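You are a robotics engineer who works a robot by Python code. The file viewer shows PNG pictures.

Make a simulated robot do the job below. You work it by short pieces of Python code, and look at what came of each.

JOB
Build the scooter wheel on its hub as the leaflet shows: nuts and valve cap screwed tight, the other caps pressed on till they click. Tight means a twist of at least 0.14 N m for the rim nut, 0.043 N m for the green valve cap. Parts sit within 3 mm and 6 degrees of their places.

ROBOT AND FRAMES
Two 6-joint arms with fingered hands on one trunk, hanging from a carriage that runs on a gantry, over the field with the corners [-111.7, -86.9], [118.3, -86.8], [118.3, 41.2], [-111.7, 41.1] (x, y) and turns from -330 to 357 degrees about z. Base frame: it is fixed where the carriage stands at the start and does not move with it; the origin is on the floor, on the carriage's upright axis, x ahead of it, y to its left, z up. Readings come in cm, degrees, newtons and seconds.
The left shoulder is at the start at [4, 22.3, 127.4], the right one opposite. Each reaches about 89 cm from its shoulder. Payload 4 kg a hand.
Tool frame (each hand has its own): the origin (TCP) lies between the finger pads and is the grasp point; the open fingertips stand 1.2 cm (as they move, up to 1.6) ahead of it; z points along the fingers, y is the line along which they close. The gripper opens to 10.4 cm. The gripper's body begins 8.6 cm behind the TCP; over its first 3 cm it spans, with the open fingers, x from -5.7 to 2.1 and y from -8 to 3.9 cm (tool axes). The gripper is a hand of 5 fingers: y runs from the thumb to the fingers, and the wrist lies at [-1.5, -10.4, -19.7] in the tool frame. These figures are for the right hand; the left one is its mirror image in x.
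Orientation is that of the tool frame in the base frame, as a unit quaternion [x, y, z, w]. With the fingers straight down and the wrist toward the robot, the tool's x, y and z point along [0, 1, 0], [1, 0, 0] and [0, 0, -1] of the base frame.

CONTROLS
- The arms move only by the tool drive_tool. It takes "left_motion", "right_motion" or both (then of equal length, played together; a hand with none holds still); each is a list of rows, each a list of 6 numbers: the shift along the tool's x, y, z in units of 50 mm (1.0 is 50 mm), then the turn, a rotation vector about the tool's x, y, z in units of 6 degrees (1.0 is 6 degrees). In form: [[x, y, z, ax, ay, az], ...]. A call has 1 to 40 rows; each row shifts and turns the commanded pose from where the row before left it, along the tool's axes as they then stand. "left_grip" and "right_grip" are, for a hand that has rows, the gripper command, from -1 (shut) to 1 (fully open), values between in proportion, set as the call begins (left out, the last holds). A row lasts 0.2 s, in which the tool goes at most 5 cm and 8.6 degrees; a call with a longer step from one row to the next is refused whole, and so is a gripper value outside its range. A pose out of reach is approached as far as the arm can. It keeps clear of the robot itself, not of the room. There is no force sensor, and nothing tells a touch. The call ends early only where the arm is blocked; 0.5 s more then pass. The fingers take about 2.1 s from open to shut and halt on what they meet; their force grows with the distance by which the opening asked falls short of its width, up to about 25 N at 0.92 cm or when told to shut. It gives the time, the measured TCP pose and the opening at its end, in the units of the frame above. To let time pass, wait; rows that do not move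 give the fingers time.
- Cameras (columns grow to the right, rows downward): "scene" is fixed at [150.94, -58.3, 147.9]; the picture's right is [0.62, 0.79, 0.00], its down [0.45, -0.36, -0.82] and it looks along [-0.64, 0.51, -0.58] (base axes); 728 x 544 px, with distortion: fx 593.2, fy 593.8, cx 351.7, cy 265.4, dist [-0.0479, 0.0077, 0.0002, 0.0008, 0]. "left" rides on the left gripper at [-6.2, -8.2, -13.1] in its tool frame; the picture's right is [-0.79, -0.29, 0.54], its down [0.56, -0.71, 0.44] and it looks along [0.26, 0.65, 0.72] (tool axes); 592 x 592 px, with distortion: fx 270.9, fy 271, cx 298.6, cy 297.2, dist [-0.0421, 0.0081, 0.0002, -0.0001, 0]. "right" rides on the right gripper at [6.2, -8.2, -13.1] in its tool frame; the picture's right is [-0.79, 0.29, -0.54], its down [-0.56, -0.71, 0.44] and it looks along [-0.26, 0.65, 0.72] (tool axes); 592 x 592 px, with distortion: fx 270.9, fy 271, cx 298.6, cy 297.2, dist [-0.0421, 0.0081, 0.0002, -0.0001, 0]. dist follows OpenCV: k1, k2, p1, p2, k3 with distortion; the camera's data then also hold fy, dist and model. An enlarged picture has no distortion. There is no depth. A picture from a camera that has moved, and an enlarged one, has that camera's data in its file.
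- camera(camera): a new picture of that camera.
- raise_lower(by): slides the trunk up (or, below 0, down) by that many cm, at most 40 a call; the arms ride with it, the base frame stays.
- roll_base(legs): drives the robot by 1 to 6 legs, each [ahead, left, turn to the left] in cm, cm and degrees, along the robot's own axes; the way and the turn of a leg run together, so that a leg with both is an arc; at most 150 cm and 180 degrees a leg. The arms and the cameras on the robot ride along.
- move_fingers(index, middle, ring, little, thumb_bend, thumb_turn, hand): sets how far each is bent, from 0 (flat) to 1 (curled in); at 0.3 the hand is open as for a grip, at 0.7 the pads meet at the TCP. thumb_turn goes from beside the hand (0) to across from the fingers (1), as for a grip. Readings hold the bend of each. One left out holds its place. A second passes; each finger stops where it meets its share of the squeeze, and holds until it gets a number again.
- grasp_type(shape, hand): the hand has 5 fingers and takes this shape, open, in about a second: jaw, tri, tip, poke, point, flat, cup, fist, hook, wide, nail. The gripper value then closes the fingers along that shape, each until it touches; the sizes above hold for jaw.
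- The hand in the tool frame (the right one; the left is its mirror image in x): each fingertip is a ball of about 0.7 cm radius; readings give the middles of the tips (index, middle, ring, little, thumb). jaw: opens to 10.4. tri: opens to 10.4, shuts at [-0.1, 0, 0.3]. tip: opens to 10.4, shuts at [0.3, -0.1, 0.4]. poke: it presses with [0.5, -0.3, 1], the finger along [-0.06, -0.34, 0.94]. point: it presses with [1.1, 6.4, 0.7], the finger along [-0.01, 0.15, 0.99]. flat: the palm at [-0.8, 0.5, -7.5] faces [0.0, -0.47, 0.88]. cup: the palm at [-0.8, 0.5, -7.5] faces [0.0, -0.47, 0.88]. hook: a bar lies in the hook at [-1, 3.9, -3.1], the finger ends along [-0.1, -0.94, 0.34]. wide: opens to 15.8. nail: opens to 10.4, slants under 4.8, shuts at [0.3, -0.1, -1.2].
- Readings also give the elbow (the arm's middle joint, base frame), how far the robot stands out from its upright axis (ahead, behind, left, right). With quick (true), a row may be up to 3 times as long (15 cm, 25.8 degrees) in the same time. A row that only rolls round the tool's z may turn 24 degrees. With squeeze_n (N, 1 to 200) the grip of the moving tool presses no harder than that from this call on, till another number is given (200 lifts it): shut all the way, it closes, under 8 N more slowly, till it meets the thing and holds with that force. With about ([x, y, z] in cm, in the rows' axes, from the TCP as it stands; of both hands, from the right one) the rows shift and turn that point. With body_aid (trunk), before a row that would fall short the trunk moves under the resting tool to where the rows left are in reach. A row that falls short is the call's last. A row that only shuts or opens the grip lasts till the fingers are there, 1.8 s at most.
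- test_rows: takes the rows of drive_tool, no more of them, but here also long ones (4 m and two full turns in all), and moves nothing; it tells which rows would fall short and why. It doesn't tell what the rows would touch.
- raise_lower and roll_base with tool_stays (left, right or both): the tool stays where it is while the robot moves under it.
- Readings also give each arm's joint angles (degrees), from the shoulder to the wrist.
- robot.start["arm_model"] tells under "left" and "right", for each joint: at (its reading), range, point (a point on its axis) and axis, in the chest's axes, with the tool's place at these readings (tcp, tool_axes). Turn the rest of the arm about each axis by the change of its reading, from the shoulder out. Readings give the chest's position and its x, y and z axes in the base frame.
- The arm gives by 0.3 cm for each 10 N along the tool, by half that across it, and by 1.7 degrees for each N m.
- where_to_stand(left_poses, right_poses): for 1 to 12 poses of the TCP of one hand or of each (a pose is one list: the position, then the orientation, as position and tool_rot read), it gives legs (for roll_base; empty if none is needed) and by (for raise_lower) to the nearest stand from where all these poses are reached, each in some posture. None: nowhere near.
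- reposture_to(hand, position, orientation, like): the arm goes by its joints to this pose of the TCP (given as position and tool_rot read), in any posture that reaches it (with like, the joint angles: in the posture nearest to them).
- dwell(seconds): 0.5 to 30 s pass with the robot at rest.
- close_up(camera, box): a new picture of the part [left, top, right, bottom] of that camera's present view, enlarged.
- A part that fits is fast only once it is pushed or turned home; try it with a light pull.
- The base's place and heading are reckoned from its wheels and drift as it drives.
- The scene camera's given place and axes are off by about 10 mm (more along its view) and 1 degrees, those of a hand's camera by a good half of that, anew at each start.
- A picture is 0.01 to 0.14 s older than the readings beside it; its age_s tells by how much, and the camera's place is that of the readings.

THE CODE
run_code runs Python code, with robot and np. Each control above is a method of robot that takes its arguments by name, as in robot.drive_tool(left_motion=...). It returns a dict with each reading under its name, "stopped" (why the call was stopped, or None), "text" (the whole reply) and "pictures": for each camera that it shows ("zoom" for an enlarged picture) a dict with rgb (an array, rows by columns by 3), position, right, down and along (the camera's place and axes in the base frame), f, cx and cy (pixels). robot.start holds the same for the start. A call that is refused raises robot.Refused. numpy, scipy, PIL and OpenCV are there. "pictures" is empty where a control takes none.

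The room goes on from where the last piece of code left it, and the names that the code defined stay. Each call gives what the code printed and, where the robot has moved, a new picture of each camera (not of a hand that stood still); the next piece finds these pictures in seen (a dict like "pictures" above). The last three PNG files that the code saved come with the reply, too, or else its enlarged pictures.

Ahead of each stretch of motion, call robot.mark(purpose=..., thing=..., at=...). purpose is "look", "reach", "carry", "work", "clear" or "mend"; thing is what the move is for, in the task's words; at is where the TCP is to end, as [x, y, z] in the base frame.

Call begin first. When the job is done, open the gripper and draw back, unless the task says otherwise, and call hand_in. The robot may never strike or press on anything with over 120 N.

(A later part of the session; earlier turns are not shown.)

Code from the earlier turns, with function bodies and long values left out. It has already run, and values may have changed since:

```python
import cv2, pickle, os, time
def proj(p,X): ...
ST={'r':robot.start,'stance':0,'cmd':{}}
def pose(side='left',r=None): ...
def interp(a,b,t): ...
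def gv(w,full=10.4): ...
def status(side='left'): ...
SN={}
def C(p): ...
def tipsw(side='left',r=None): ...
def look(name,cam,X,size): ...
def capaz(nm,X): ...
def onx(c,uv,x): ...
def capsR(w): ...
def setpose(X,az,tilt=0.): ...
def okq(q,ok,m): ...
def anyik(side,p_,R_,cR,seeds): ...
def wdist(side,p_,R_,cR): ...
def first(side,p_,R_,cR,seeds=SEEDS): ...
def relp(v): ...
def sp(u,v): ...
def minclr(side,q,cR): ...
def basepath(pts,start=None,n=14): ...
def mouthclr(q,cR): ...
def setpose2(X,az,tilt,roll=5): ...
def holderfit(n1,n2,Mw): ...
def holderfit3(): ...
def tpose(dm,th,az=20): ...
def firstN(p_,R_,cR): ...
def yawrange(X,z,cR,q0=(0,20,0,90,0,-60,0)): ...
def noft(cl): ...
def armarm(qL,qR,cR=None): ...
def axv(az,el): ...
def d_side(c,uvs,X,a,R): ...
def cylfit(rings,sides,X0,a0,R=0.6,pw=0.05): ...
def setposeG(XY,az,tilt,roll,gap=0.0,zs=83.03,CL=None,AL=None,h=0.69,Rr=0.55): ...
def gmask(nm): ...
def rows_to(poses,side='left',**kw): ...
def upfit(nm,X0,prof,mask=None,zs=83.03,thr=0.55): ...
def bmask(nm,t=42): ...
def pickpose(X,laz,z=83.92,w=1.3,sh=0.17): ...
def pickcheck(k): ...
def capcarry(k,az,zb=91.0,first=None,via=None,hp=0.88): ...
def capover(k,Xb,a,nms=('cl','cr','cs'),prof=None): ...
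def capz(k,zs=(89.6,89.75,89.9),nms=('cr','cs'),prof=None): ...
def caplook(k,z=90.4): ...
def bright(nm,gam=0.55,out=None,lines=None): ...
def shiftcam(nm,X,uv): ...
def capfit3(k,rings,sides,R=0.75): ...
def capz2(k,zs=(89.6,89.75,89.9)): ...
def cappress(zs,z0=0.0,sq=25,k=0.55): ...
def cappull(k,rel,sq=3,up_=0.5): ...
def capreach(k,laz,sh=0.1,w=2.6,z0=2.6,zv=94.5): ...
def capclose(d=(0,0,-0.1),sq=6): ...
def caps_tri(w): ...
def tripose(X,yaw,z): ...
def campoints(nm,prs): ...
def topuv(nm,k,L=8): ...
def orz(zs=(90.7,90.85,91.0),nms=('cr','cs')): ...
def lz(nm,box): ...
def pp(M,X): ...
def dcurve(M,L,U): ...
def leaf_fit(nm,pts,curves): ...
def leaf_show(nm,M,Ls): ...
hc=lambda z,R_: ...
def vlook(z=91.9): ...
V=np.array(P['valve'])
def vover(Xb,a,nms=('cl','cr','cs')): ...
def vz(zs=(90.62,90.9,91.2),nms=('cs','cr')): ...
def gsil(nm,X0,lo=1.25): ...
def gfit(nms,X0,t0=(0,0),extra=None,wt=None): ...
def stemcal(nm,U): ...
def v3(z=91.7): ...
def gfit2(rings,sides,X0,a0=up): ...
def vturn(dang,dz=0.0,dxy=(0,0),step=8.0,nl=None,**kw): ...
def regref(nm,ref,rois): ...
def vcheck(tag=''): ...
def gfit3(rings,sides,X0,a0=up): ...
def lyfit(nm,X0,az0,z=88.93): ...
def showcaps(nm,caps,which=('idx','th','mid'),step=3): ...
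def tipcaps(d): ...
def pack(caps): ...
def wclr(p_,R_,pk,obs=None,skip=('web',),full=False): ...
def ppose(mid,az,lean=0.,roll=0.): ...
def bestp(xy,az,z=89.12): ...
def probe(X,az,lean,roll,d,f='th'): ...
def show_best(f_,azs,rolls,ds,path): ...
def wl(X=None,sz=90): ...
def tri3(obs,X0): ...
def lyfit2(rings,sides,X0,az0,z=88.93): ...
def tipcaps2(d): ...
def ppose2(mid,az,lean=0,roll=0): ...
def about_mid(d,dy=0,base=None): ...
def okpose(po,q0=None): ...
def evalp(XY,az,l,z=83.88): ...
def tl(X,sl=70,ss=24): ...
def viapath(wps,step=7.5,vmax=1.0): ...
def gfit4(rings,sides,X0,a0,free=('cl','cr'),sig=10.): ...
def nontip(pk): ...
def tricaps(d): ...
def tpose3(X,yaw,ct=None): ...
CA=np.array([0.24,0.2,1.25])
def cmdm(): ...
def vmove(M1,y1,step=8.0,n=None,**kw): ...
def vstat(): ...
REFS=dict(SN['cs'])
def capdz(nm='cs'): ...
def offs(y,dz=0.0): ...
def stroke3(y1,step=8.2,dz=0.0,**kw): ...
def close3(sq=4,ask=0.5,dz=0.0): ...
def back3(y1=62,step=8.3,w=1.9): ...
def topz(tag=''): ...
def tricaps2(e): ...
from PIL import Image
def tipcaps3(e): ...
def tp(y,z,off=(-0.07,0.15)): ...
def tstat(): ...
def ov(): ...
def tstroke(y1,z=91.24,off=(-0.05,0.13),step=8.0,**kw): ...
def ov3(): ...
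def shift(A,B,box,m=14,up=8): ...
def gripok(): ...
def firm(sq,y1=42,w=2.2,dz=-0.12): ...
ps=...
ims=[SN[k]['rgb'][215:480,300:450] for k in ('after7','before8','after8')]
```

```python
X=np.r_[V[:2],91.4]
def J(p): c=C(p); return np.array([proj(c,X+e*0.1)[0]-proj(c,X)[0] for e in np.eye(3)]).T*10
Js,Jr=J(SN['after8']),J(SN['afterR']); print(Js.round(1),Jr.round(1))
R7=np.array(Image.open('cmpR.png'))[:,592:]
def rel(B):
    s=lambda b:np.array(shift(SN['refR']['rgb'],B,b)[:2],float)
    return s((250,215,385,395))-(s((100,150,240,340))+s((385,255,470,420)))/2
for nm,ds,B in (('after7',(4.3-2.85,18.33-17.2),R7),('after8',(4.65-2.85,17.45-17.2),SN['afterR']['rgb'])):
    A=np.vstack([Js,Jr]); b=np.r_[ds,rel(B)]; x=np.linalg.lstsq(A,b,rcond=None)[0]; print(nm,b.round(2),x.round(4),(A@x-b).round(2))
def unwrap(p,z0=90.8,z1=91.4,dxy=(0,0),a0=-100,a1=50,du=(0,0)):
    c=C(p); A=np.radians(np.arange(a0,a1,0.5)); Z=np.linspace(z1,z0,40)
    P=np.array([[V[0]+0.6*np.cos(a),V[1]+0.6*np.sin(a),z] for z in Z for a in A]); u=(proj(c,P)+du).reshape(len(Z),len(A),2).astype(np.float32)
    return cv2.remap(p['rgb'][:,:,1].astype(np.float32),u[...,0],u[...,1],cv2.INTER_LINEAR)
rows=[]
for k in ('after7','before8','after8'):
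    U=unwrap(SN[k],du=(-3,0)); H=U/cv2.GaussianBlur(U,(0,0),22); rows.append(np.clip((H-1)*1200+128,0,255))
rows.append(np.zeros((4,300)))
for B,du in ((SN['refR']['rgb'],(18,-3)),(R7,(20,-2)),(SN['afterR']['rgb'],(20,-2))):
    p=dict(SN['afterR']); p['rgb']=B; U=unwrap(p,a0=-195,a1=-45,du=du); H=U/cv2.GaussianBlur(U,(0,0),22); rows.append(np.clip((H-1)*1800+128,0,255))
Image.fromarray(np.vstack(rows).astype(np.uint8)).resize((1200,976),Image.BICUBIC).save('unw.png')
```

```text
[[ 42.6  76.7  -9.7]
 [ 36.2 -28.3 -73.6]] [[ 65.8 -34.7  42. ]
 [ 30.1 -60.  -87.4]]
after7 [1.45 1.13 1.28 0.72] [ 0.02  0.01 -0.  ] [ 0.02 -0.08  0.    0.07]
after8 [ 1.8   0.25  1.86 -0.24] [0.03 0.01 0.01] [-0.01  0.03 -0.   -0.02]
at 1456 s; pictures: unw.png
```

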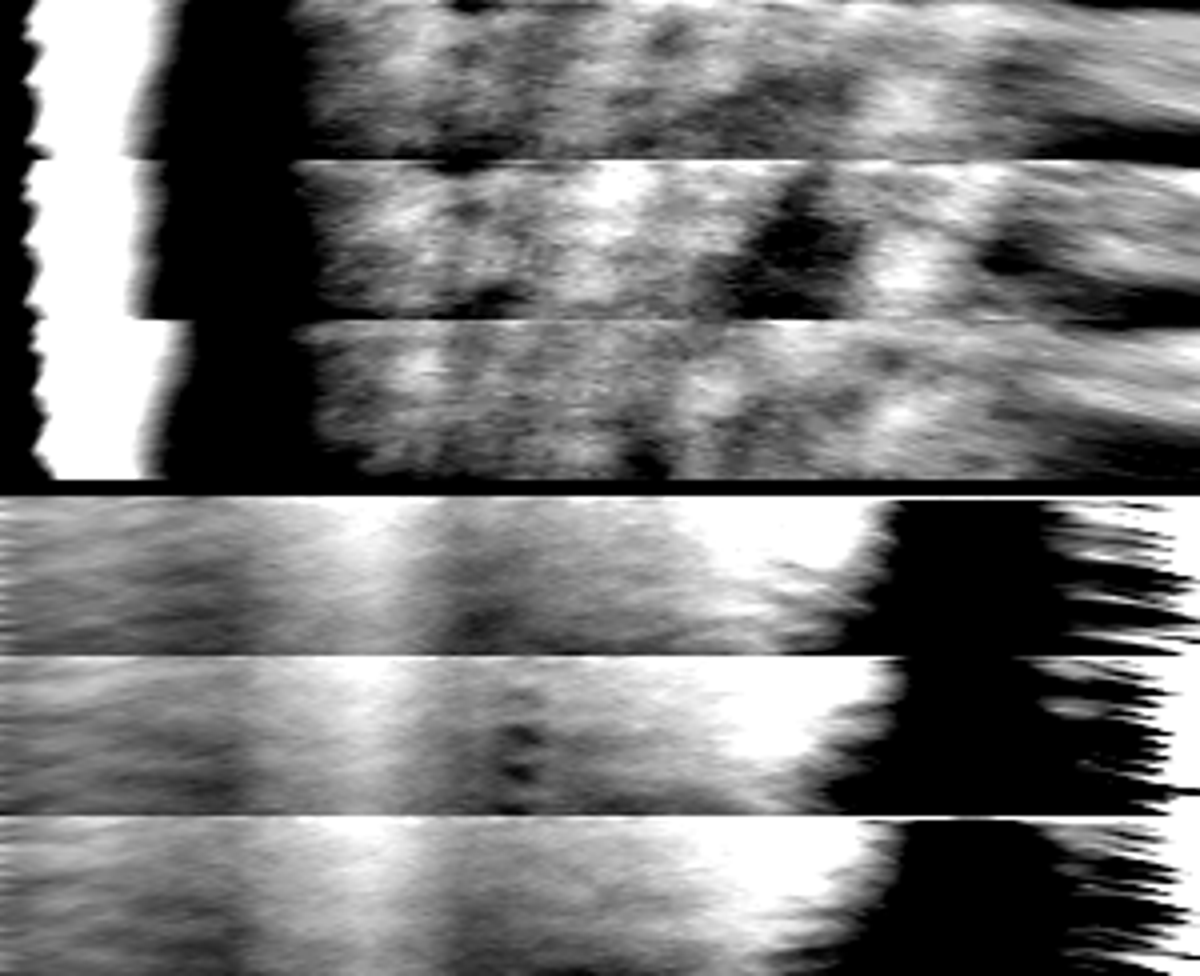

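```python
np.set_printoptions(precision=4,suppress=True)
def capshift(tag):
    look('cs','scene',np.r_[V[:2],91.7],22); look('cr','right',np.r_[V[:2],91.4],20); SN[tag]=SN['cs']
    s=shift(REFS['rgb'],SN['cs']['rgb'],(318,225,415,365)); e=shift(REFS['rgb'],SN['cs']['rgb'],(340,400,440,470)); print(tag,'cap',s,'stem',e)
    return s
A=np.vstack([Js,Jr]); print('after7',np.linalg.lstsq(A,[1.45,1.13,1.28,0.72],rcond=None)[0],'after8',np.linalg.lstsq(A,[1.8,0.25,1.86,-0.24],rcond=None)[0])
np.set_printoptions(precision=2,suppress=True)
robot.mark(purpose='reach',thing='green valve cap',at=[67.9,-19.2,92.0])
c0=ST['cmd']['left']; g=tpose3(V+[-0.1,0.32,1.3],62,CA)
ps=[interp(c0,g,t) for t in (0.14,0.42,0.72,1.0)]+[tpose3(V+[-0.1,0.32,z],62,CA) for z in (0.85,0.5)]
rows_to(ps,left_grip=gv(2.2),squeeze_n=20); vstat()
T=np.array(tipsw('left'))[[0,1,4]]; dd=np.linalg.norm(T[:,:2]-V[:2],axis=1); print(dd)
assert dd.min()>1.5
rows_to([tpose3(V+[-0.1,0.3,z],62,CA) for z in (0.1,-0.35)]+[tpose3(offs(62,-0.03)+[0,0.1,0],62,CA)]); vstat()
capshift('pre45')
robot.mark(purpose='work',thing='screw the green valve cap tight',at=[67.6,-19.1,92.0])
close3(sq=4,ask=0.5,dz=-0.05)
print(gripok()); v3()
```

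```text
after7 [ 0.0246  0.005  -0.004 ] after8 [0.0283 0.0085 0.0069]
t 1457.2 yaw 62 cmd [-0.1   0.32  0.5 ] read [ 0.13 -0.05  0.47] w 2.14 tips [[-0.7, 1.8, 0.37], [1.03, 1.79, 0.34], [-0.02, -1.84, 0.34]]
[1.94 1.73 2.06]
t 1458.1 yaw 62 cmd [-0.1   0.27 -0.68] read [ 0.12  0.09 -0.51] w 2.15 tips [[-0.7, 1.8, 0.37], [0.97, 1.81, 0.39], [-0.02, -1.84, 0.34]]
pre45 cap (np.float32(4.42), np.float32(17.5), 0.989) stem (np.float32(2.3), np.float32(0.68), 0.993)
t 1459.7 yaw 62 cmd [-0.1   0.17 -0.7 ] read [-0.07 -0.08 -0.67] w 0.96 tips [[-0.65, 1.11, 0.34], [0.99, 1.14, 0.35], [-0.04, -1.02, 0.28]]
True
at 1460 s; pictures: scene, left, cl.png, cr.png, cs.png
```

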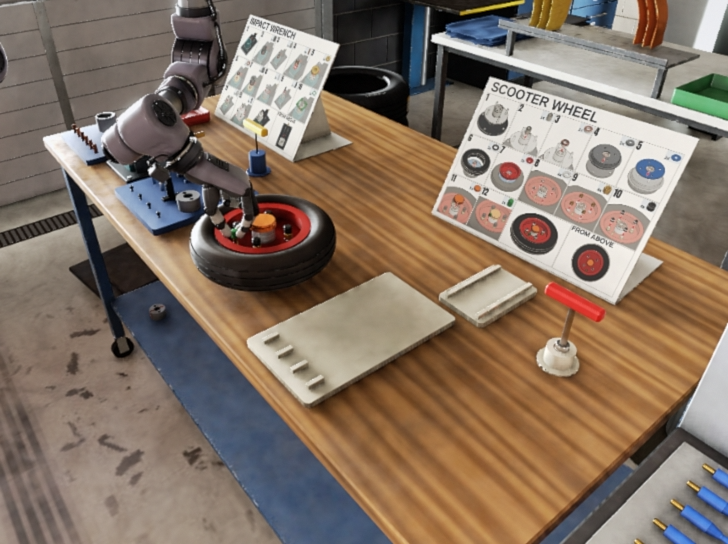

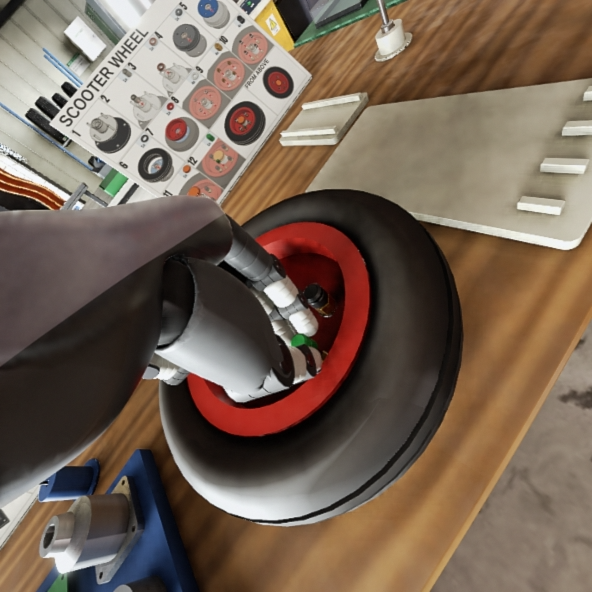

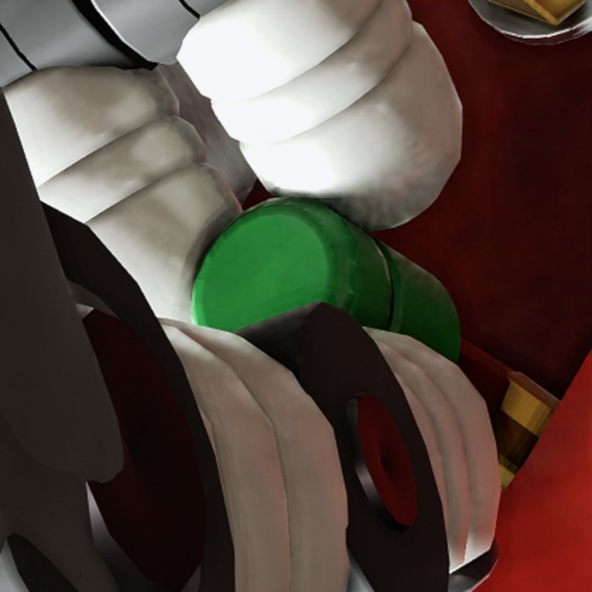

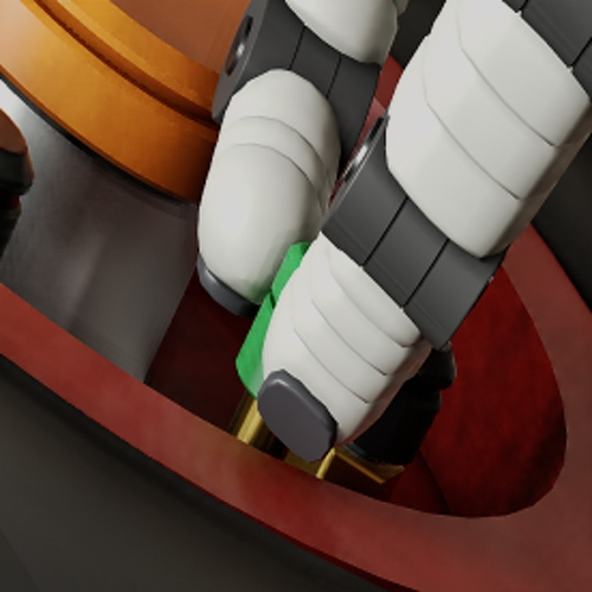

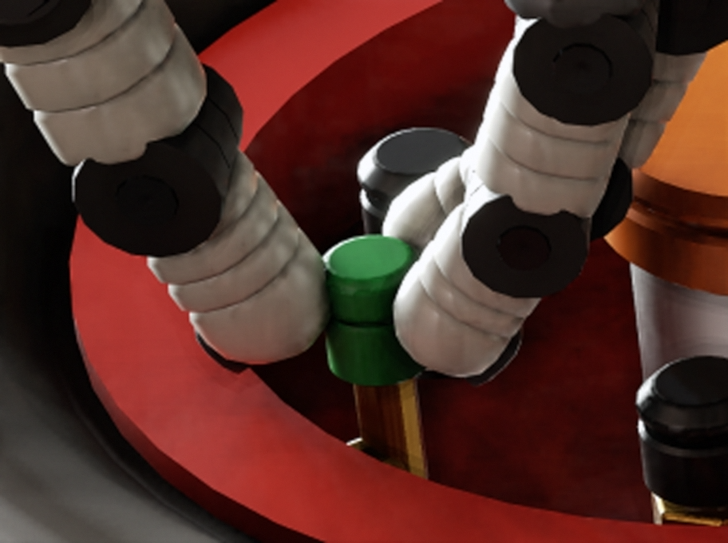

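```python
stroke3(-18,dz=-0.03)
assert gripok() or (np.array(ST['r']['left_fingertips'])[[0,1],1].min()>0.7)
back3(62,w=2.0)
capshift('post45')
v3()
```

```text
t 1462.3 yaw -18 cmd [-0.07  0.11 -0.68] read [-0.01 -0.15 -0.63] w 0.86 tips [[-0.53, 1.08, 0.39], [0.99, 1.14, 0.35], [-0.03, -0.9, 0.22]]
t 1466.4 yaw 62 cmd [-0.1   0.17 -0.65] read [ 0.06 -0.11 -0.73] w 2.21 tips [[-0.72, 1.74, 0.31], [0.97, 1.72, 0.37], [-0.06, -1.72, 0.18]]
post45 cap (np.float32(4.5), np.float32(18.0), 0.994) stem (np.float32(2.18), np.float32(0.64), 0.992)
at 1466 s; pictures: scene, left, cl.png, cr.png, cs.png
```

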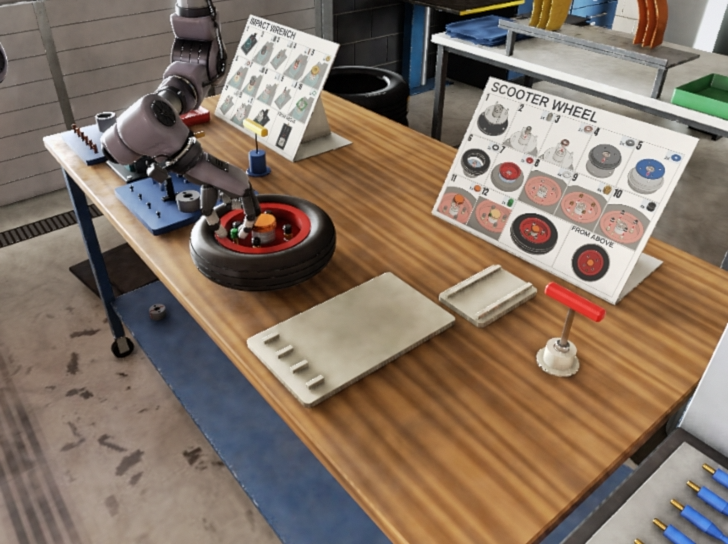

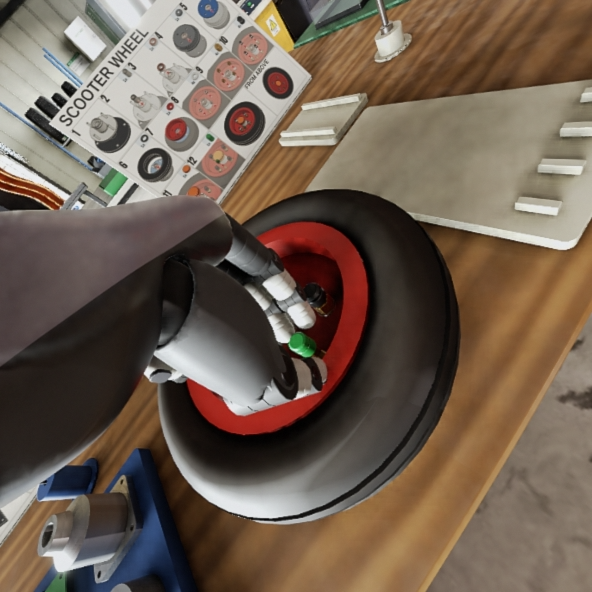

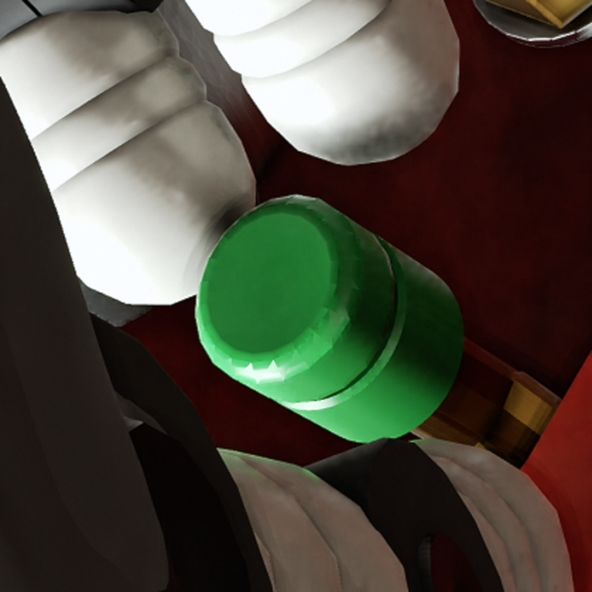

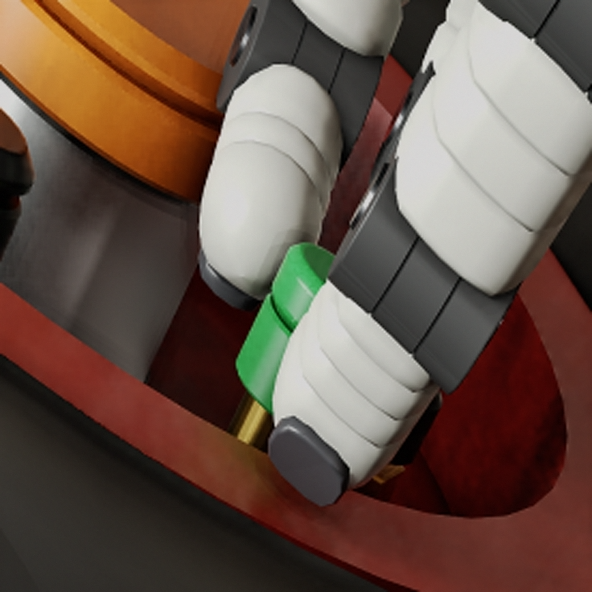

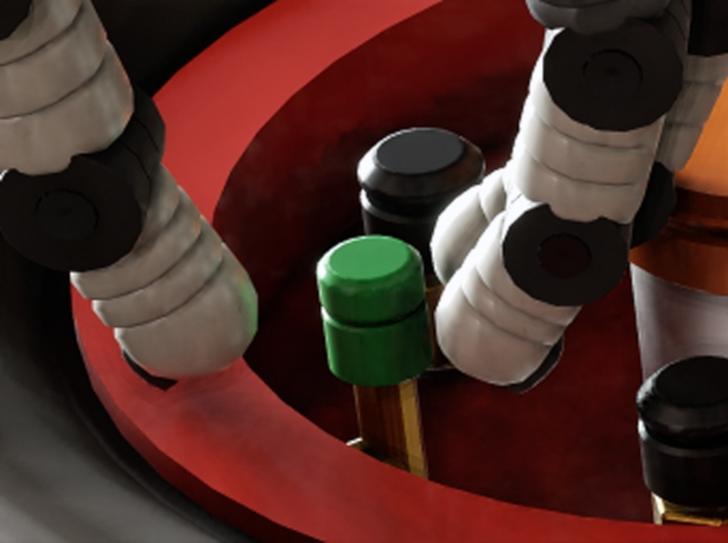

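```python
robot.mark(purpose='work',thing='screw the green valve cap tight',at=[67.8,-19.2,92.0])
close3(sq=7,ask=0.4,dz=-0.12)
assert gripok()
look('g0','left',V+[0,0,0.3],60)
stroke3(39,step=6.0,dz=-0.12)
look('g1','left',V+[0,0,0.3],60); look('g2','scene',np.r_[V[:2],91.7],22)
T=np.array(ST['r']['left_fingertips'])[[0,1,4]]; p_,R_=pose('left'); cc=R_.T@(V-p_); print('cap centre in tool',cc)
if min(T[0,1],T[1,1])>cc[1]+0.25:
    rows_to([ST['cmd']['left']],left_grip=gv(2.0),squeeze_n=20); vstat()
else: print('collapsed')
```

```text
t 1468.7 yaw 62 cmd [-0.1   0.17 -0.77] read [ 0.06 -0.07 -0.76] w 0.96 tips [[-0.57, 1.03, 0.34], [1.02, 1.07, 0.48], [-0.05, -0.97, 0.19]]
t 1470.2 yaw 39 cmd [-0.08  0.16 -0.77] read [-0.07 -0.19 -0.65] w 0.78 tips [[-0.54, 0.95, 0.35], [0.98, 0.9, 0.29], [-0.06, -0.67, 0.08]]
cap centre in tool [0.34 0.37 0.6 ]
t 1471.3 yaw 39 cmd [-0.08  0.16 -0.77] read [ 0.08 -0.11 -0.88] w 2.08 tips [[-0.72, 1.64, 0.39], [1.0, 1.7, 0.37], [0.08, -1.82, 0.28]]
at 1471 s; pictures: scene, left, g0.png, g1.png, g2.png
```

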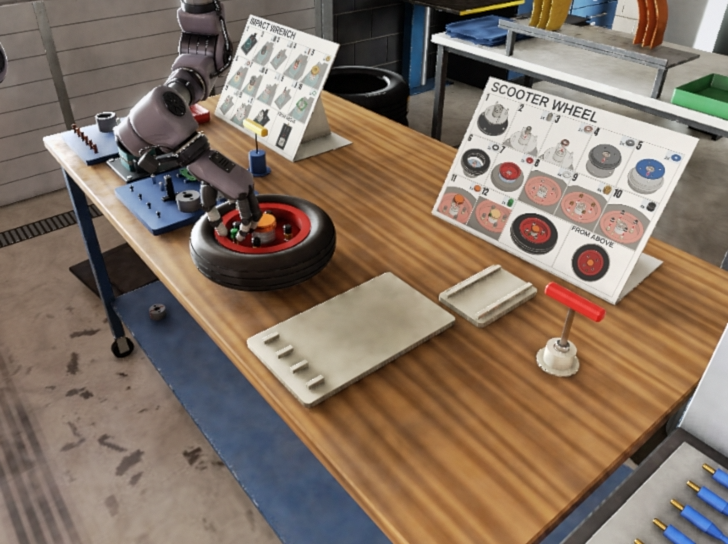

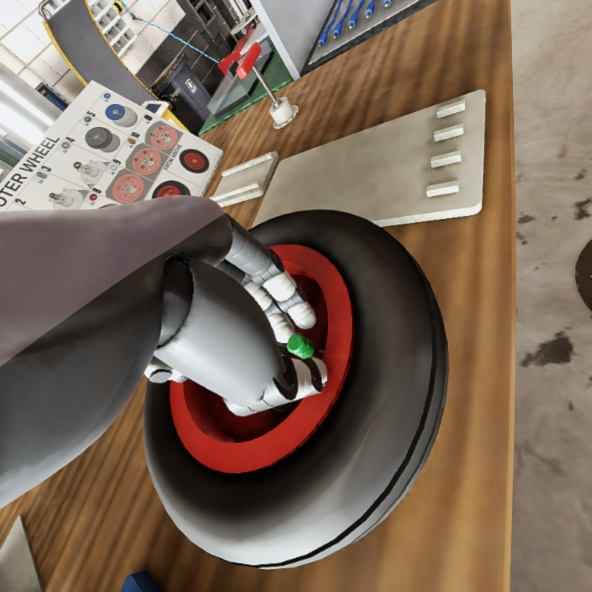

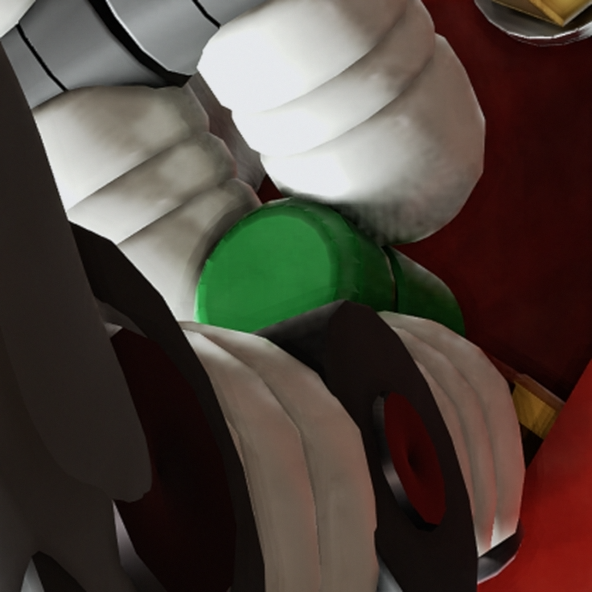

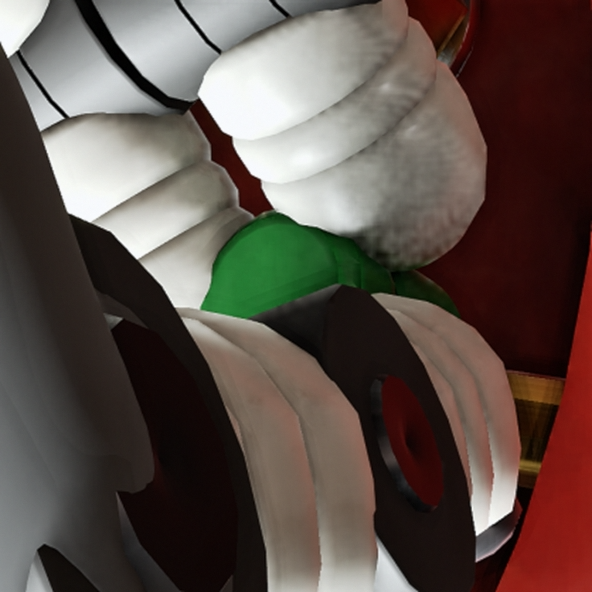

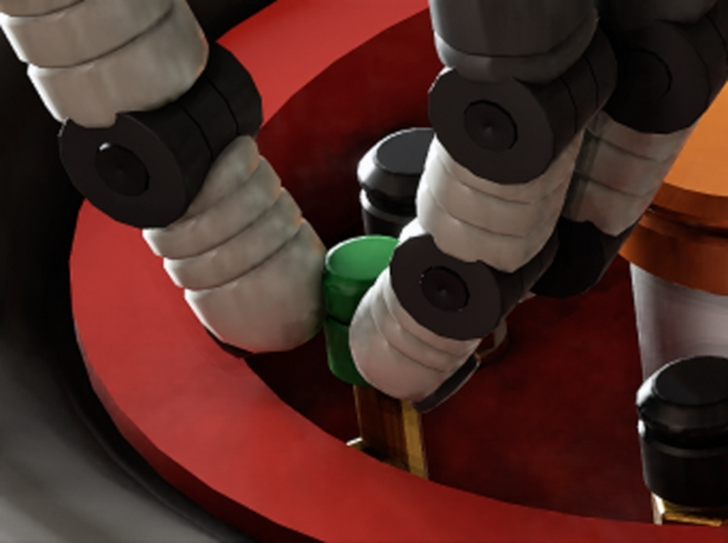

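```python
capshift('post7b')
for k in ('before8','pre45','post45','post7b'):
    print(k,[(nm,tuple(round(float(x),2) for x in shift(SN['post45']['rgb'],SN[k]['rgb'],b,m=6))) for nm,b in (('cap',(325,232,412,385)),('captop',(335,228,405,285)),('groove',(335,300,410,340)),('stem',(340,400,440,470)))])
v3()
```

```text
post7b cap (np.float32(2.71), np.float32(17.02), 0.595) stem (np.float32(1.9), np.float32(0.98), 0.851)
before8 [('cap', (-0.27, 0.28, 0.99)), ('captop', (0.08, 0.25, 0.99)), ('groove', (-0.74, 0.26, 0.92)), ('stem', (-0.4, -0.1, 0.99))]
pre45 [('cap', (0.01, -0.52, 0.99)), ('captop', (0.68, -0.7, 0.99)), ('groove', (-0.34, -0.38, 0.89)), ('stem', (0.12, 0.04, 1.0))]
post45 [('cap', (0.02, -0.0, 1.0)), ('captop', (0.01, -0.01, 1.0)), ('groove', (0.04, -0.0, 1.0)), ('stem', (-0.0, -0.0, 1.0))]
post7b [('cap', (-2.59, -0.12, 0.76)), ('captop', (0.56, -0.81, 0.99)), ('groove', (-5.57, -2.08, 0.76)), ('stem', (-0.21, 0.25, 0.86))]
at 1471 s; pictures: cl.png, cr.png, cs.png
```

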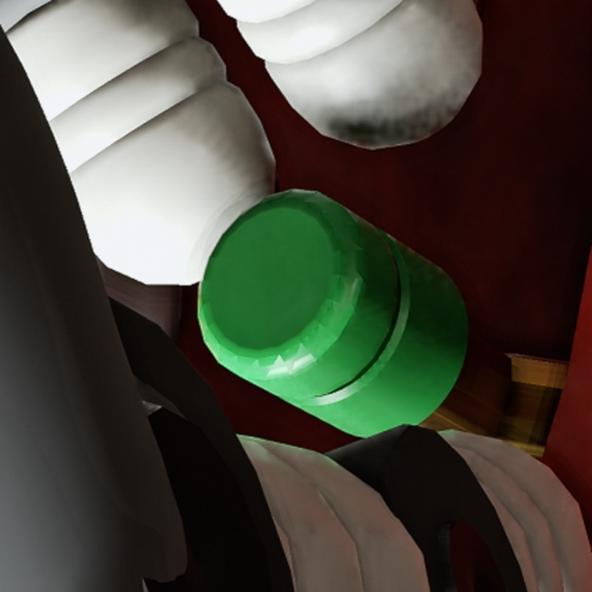

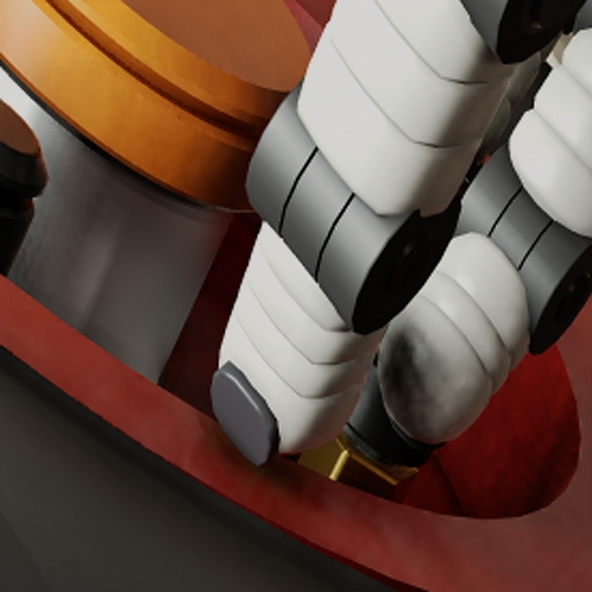

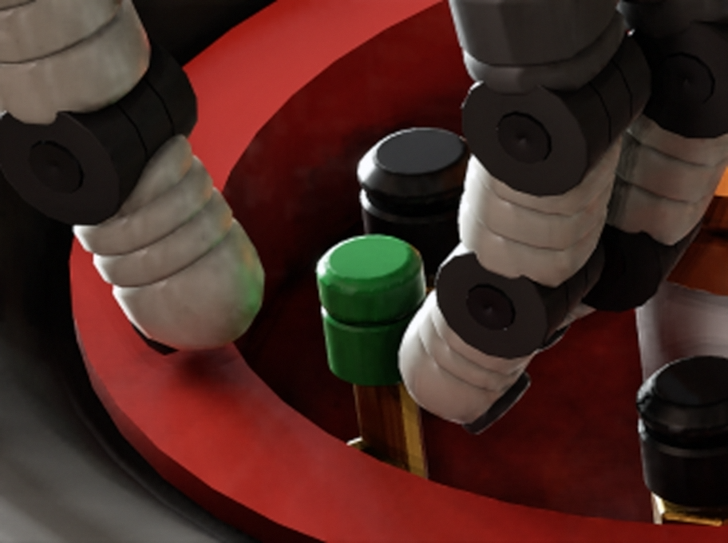

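```python
def topmap(tag,n=3,size=30):
    acc=[]
    for i in range(n):
        p=look('t_'+tag,'left',np.r_[V[:2],92.05],size); acc.append(p['rgb'].astype(np.float32))
    print('frame diffs',[float(np.abs(a-acc[0]).mean().round(2)) for a in acc])
    p=dict(p); p['avg']=np.mean(acc,0); SN['t_'+tag]=p; return p
p=topmap('a')
G=p['avg'][:,:,1]; H=cv2.GaussianBlur(G,(0,0),2)/cv2.GaussianBlur(G,(0,0),25)
Image.fromarray(np.hstack([p['avg'].astype(np.uint8),np.dstack([np.clip((H-1)*1500+128,0,255).astype(np.uint8)]*3)])).save('top.png')
```

```text
frame diffs [0.0, 2.4100000858306885, 9.149999618530273]
at 1471 s; pictures: t_a.png, top.png
```

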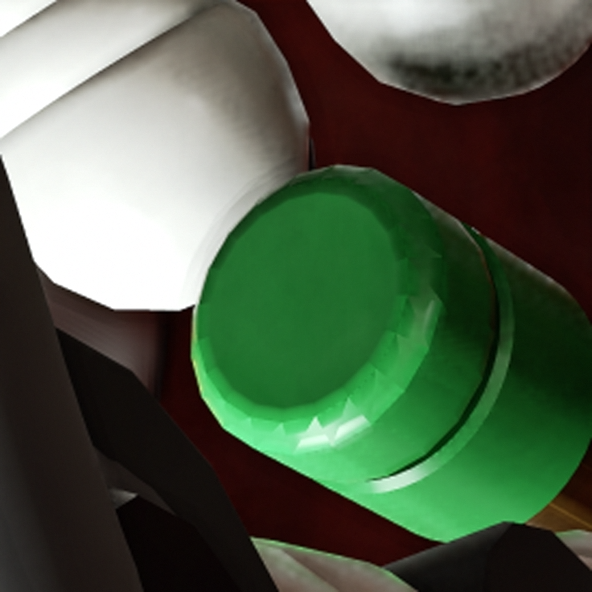

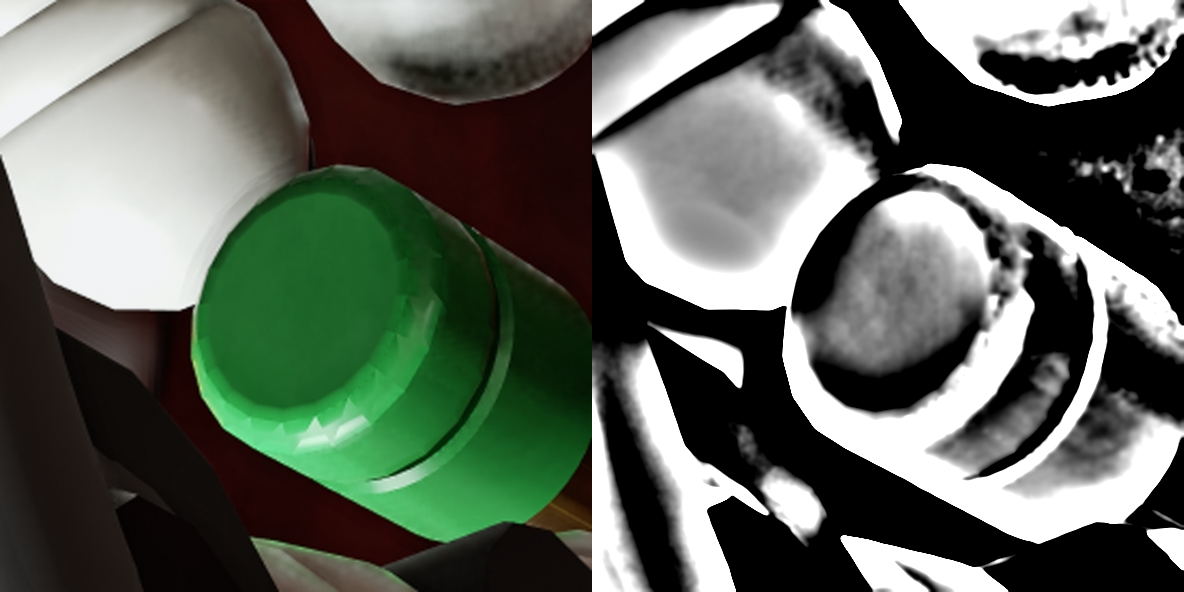

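```python
from scipy.optimize import least_squares
def topavg(tag,n=12,size=24):
    acc=[]
    for i in range(n):
        p=look('t_'+tag,'left',np.r_[V[:2],92.05],size); a=p['rgb'].astype(np.float32); acc.append(a/a[:,:,1].mean()*110)
    p=dict(p); p['avg']=np.mean(acc,0); p['h']=[np.mean(acc[::2],0),np.mean(acc[1::2],0)]; SN['t_'+tag]=p; return p
def flat(p,img,z=92.05,half=0.75,n=400,c0=(0,0)):
    c=C(p); g=np.linspace(-half,half,n); Xg,Yg=np.meshgrid(g,-g)
    P=np.c_[V[0]+c0[0]+Xg.ravel(),V[1]+c0[1]+Yg.ravel(),np.full(n*n,z)]; u=proj(c,P).reshape(n,n,2).astype(np.float32)
    return cv2.remap(img,u[...,0],u[...,1],cv2.INTER_CUBIC)
pa=topavg('a')
Fs=[flat(pa,h[:,:,1]) for h in pa['h']]
def enh(F,s1=3,s2=14,k=4000): return np.clip((cv2.GaussianBlur(F,(0,0),s1)/cv2.GaussianBlur(F,(0,0),s2)-1)*k+128,0,255).astype(np.uint8)
Image.fromarray(np.vstack([np.hstack([enh(F) for F in Fs]),np.hstack([np.clip(flat(pa,pa['avg'][:,:,1])*1.2,0,255).astype(np.uint8),enh(flat(pa,pa['avg'][:,:,1]),1.2,5,2500)])])).save('top.png')
```

```text
at 1471 s; pictures: t_a.png, top.png
```

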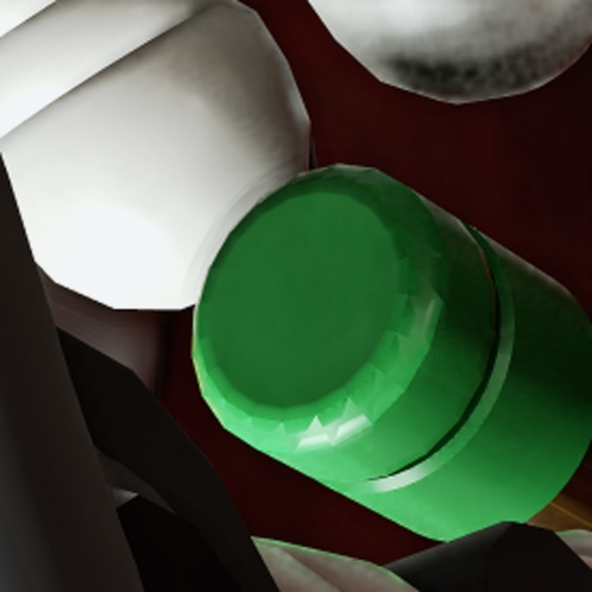

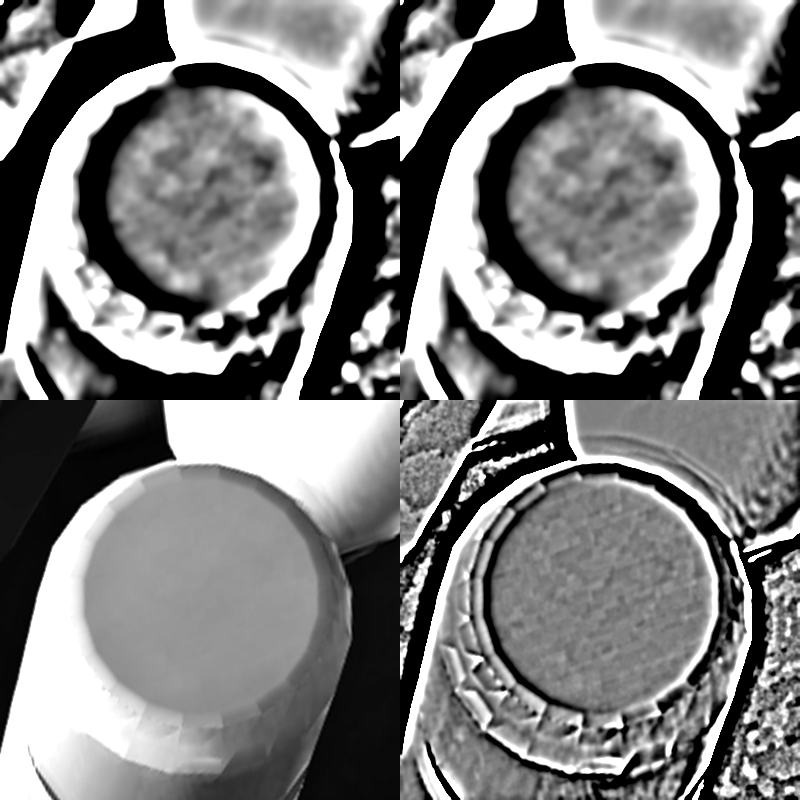

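```python
robot.mark(purpose='work',thing='screw the green valve cap tight',at=[67.8,-19.2,92.0])
rows_to([tpose3(offs(y,-0.02)+[0,0.08,0],y,CA) for y in (44,50,55)]); vstat()
close3(sq=7.3,ask=0.4,dz=-0.14)
assert gripok()
stroke3(39,step=6.0,dz=-0.14)
T=np.array(ST['r']['left_fingertips'])[[0,1,4]]; p_,R_=pose('left'); cc=R_.T@(V-p_); print('cap centre in tool',cc)
look('g1','left',V+[0,0,0.3],60)
if min(T[0,1],T[1,1])>cc[1]+0.25:
    rows_to([ST['cmd']['left']],left_grip=gv(2.0),squeeze_n=20); vstat()
    pb=topavg('b')
    Fa,Fb=[flat(p,p['avg'][:,:,1]) for p in (pa,pb)]
    Image.fromarray(np.vstack([np.hstack([enh(Fa),enh(Fb)]),np.hstack([enh(F,1.2,5,2500) for F in (Fa,Fb)])])).save('top.png')
else: print('collapsed')
```

```text
t 1472.2 yaw 55 cmd [-0.09  0.25 -0.67] read [ 0.01 -0.1  -0.59] w 2.09 tips [[-0.72, 1.64, 0.39], [1.0, 1.7, 0.37], [0.08, -1.82, 0.28]]
t 1474.3 yaw 55 cmd [-0.09  0.17 -0.79] read [-0.04 -0.04 -0.75] w 0.75 tips [[-0.58, 0.9, 0.36], [0.94, 1.05, 0.44], [0.04, -0.89, 0.11]]
t 1475.6 yaw 39 cmd [-0.08  0.16 -0.79] read [-0.42 -0.56 -0.57] w 0.69 tips [[-0.56, 0.48, 0.19], [1.01, 0.25, 0.18], [0.06, -0.67, 0.13]]
cap centre in tool [0.41 0.88 0.68]
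collapsed
at 1477 s; pictures: scene, left, g1.png
```

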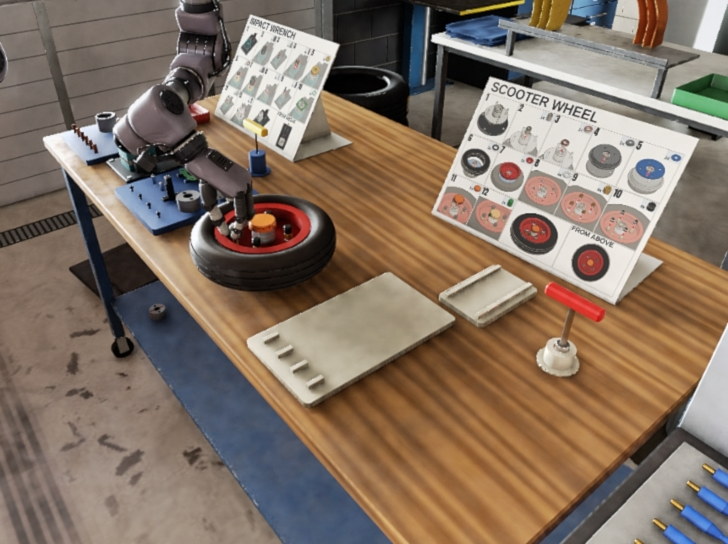

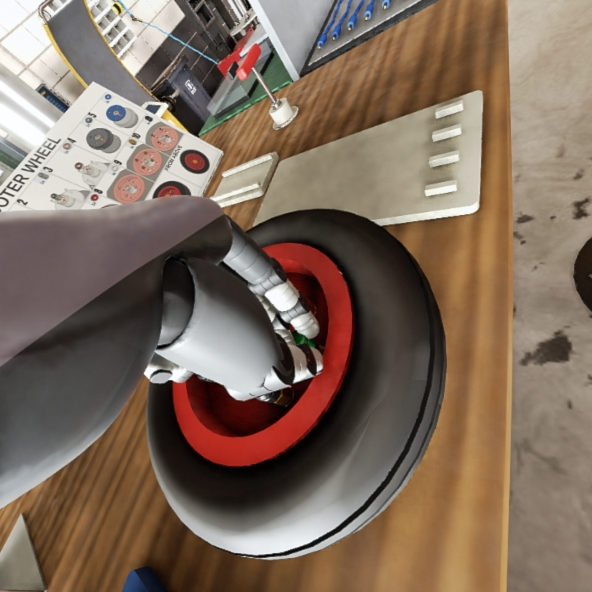

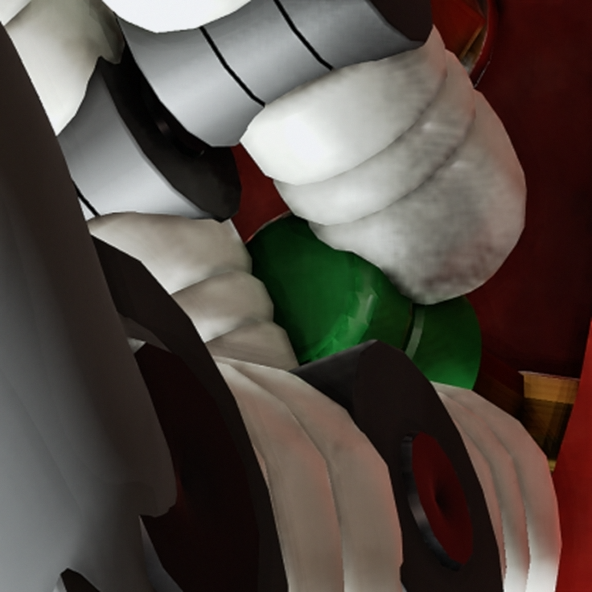

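```python
robot.mark(purpose='clear',thing='green valve cap',at=[67.6,-19.4,94.0])
ps=[tpose3(V+d,y,CA) for d,y in (([-0.35,-0.3,-0.5],36),([-0.5,-0.45,0.1],31),([-0.5,-0.45,0.8],26),([-0.4,-0.3,1.4],23))]
rows_to(ps); vstat()
rows_to([tpose3(V+[-0.3,0.0,1.6],22,CA)]*2,left_grip=gv(4.0),squeeze_n=20); vstat()
pb=topavg('b',size=22)
Fa,Fb=[flat(p,p['avg'][:,:,1]) for p in (pa,pb)]
Image.fromarray(np.vstack([np.hstack([enh(Fa),enh(Fb)]),np.hstack([enh(F,1.2,5,2500) for F in (Fa,Fb)])])).save('top.png')
capshift('postC')
```

```text
t 1479.0 yaw 23 cmd [-0.4 -0.3  1.4] read [-0.25 -0.56  1.37] w 0.57 tips [[-0.64, 0.67, 0.25], [1.0, 1.04, 0.38], [0.02, -0.95, 0.3]]
t 1479.9 yaw 22 cmd [-0.3  0.   1.6] read [-0.22 -0.27  1.54] w 3.7 tips [[-0.85, 2.65, 0.47], [1.0, 2.7, 0.32], [-0.03, -2.71, 0.25]]
postC cap (np.float32(4.87), np.float32(17.38), 0.97) stem (np.float32(2.65), np.float32(0.25), 0.982)
at 1480 s; pictures: scene, left, top.png, cs.png, cr.png
```

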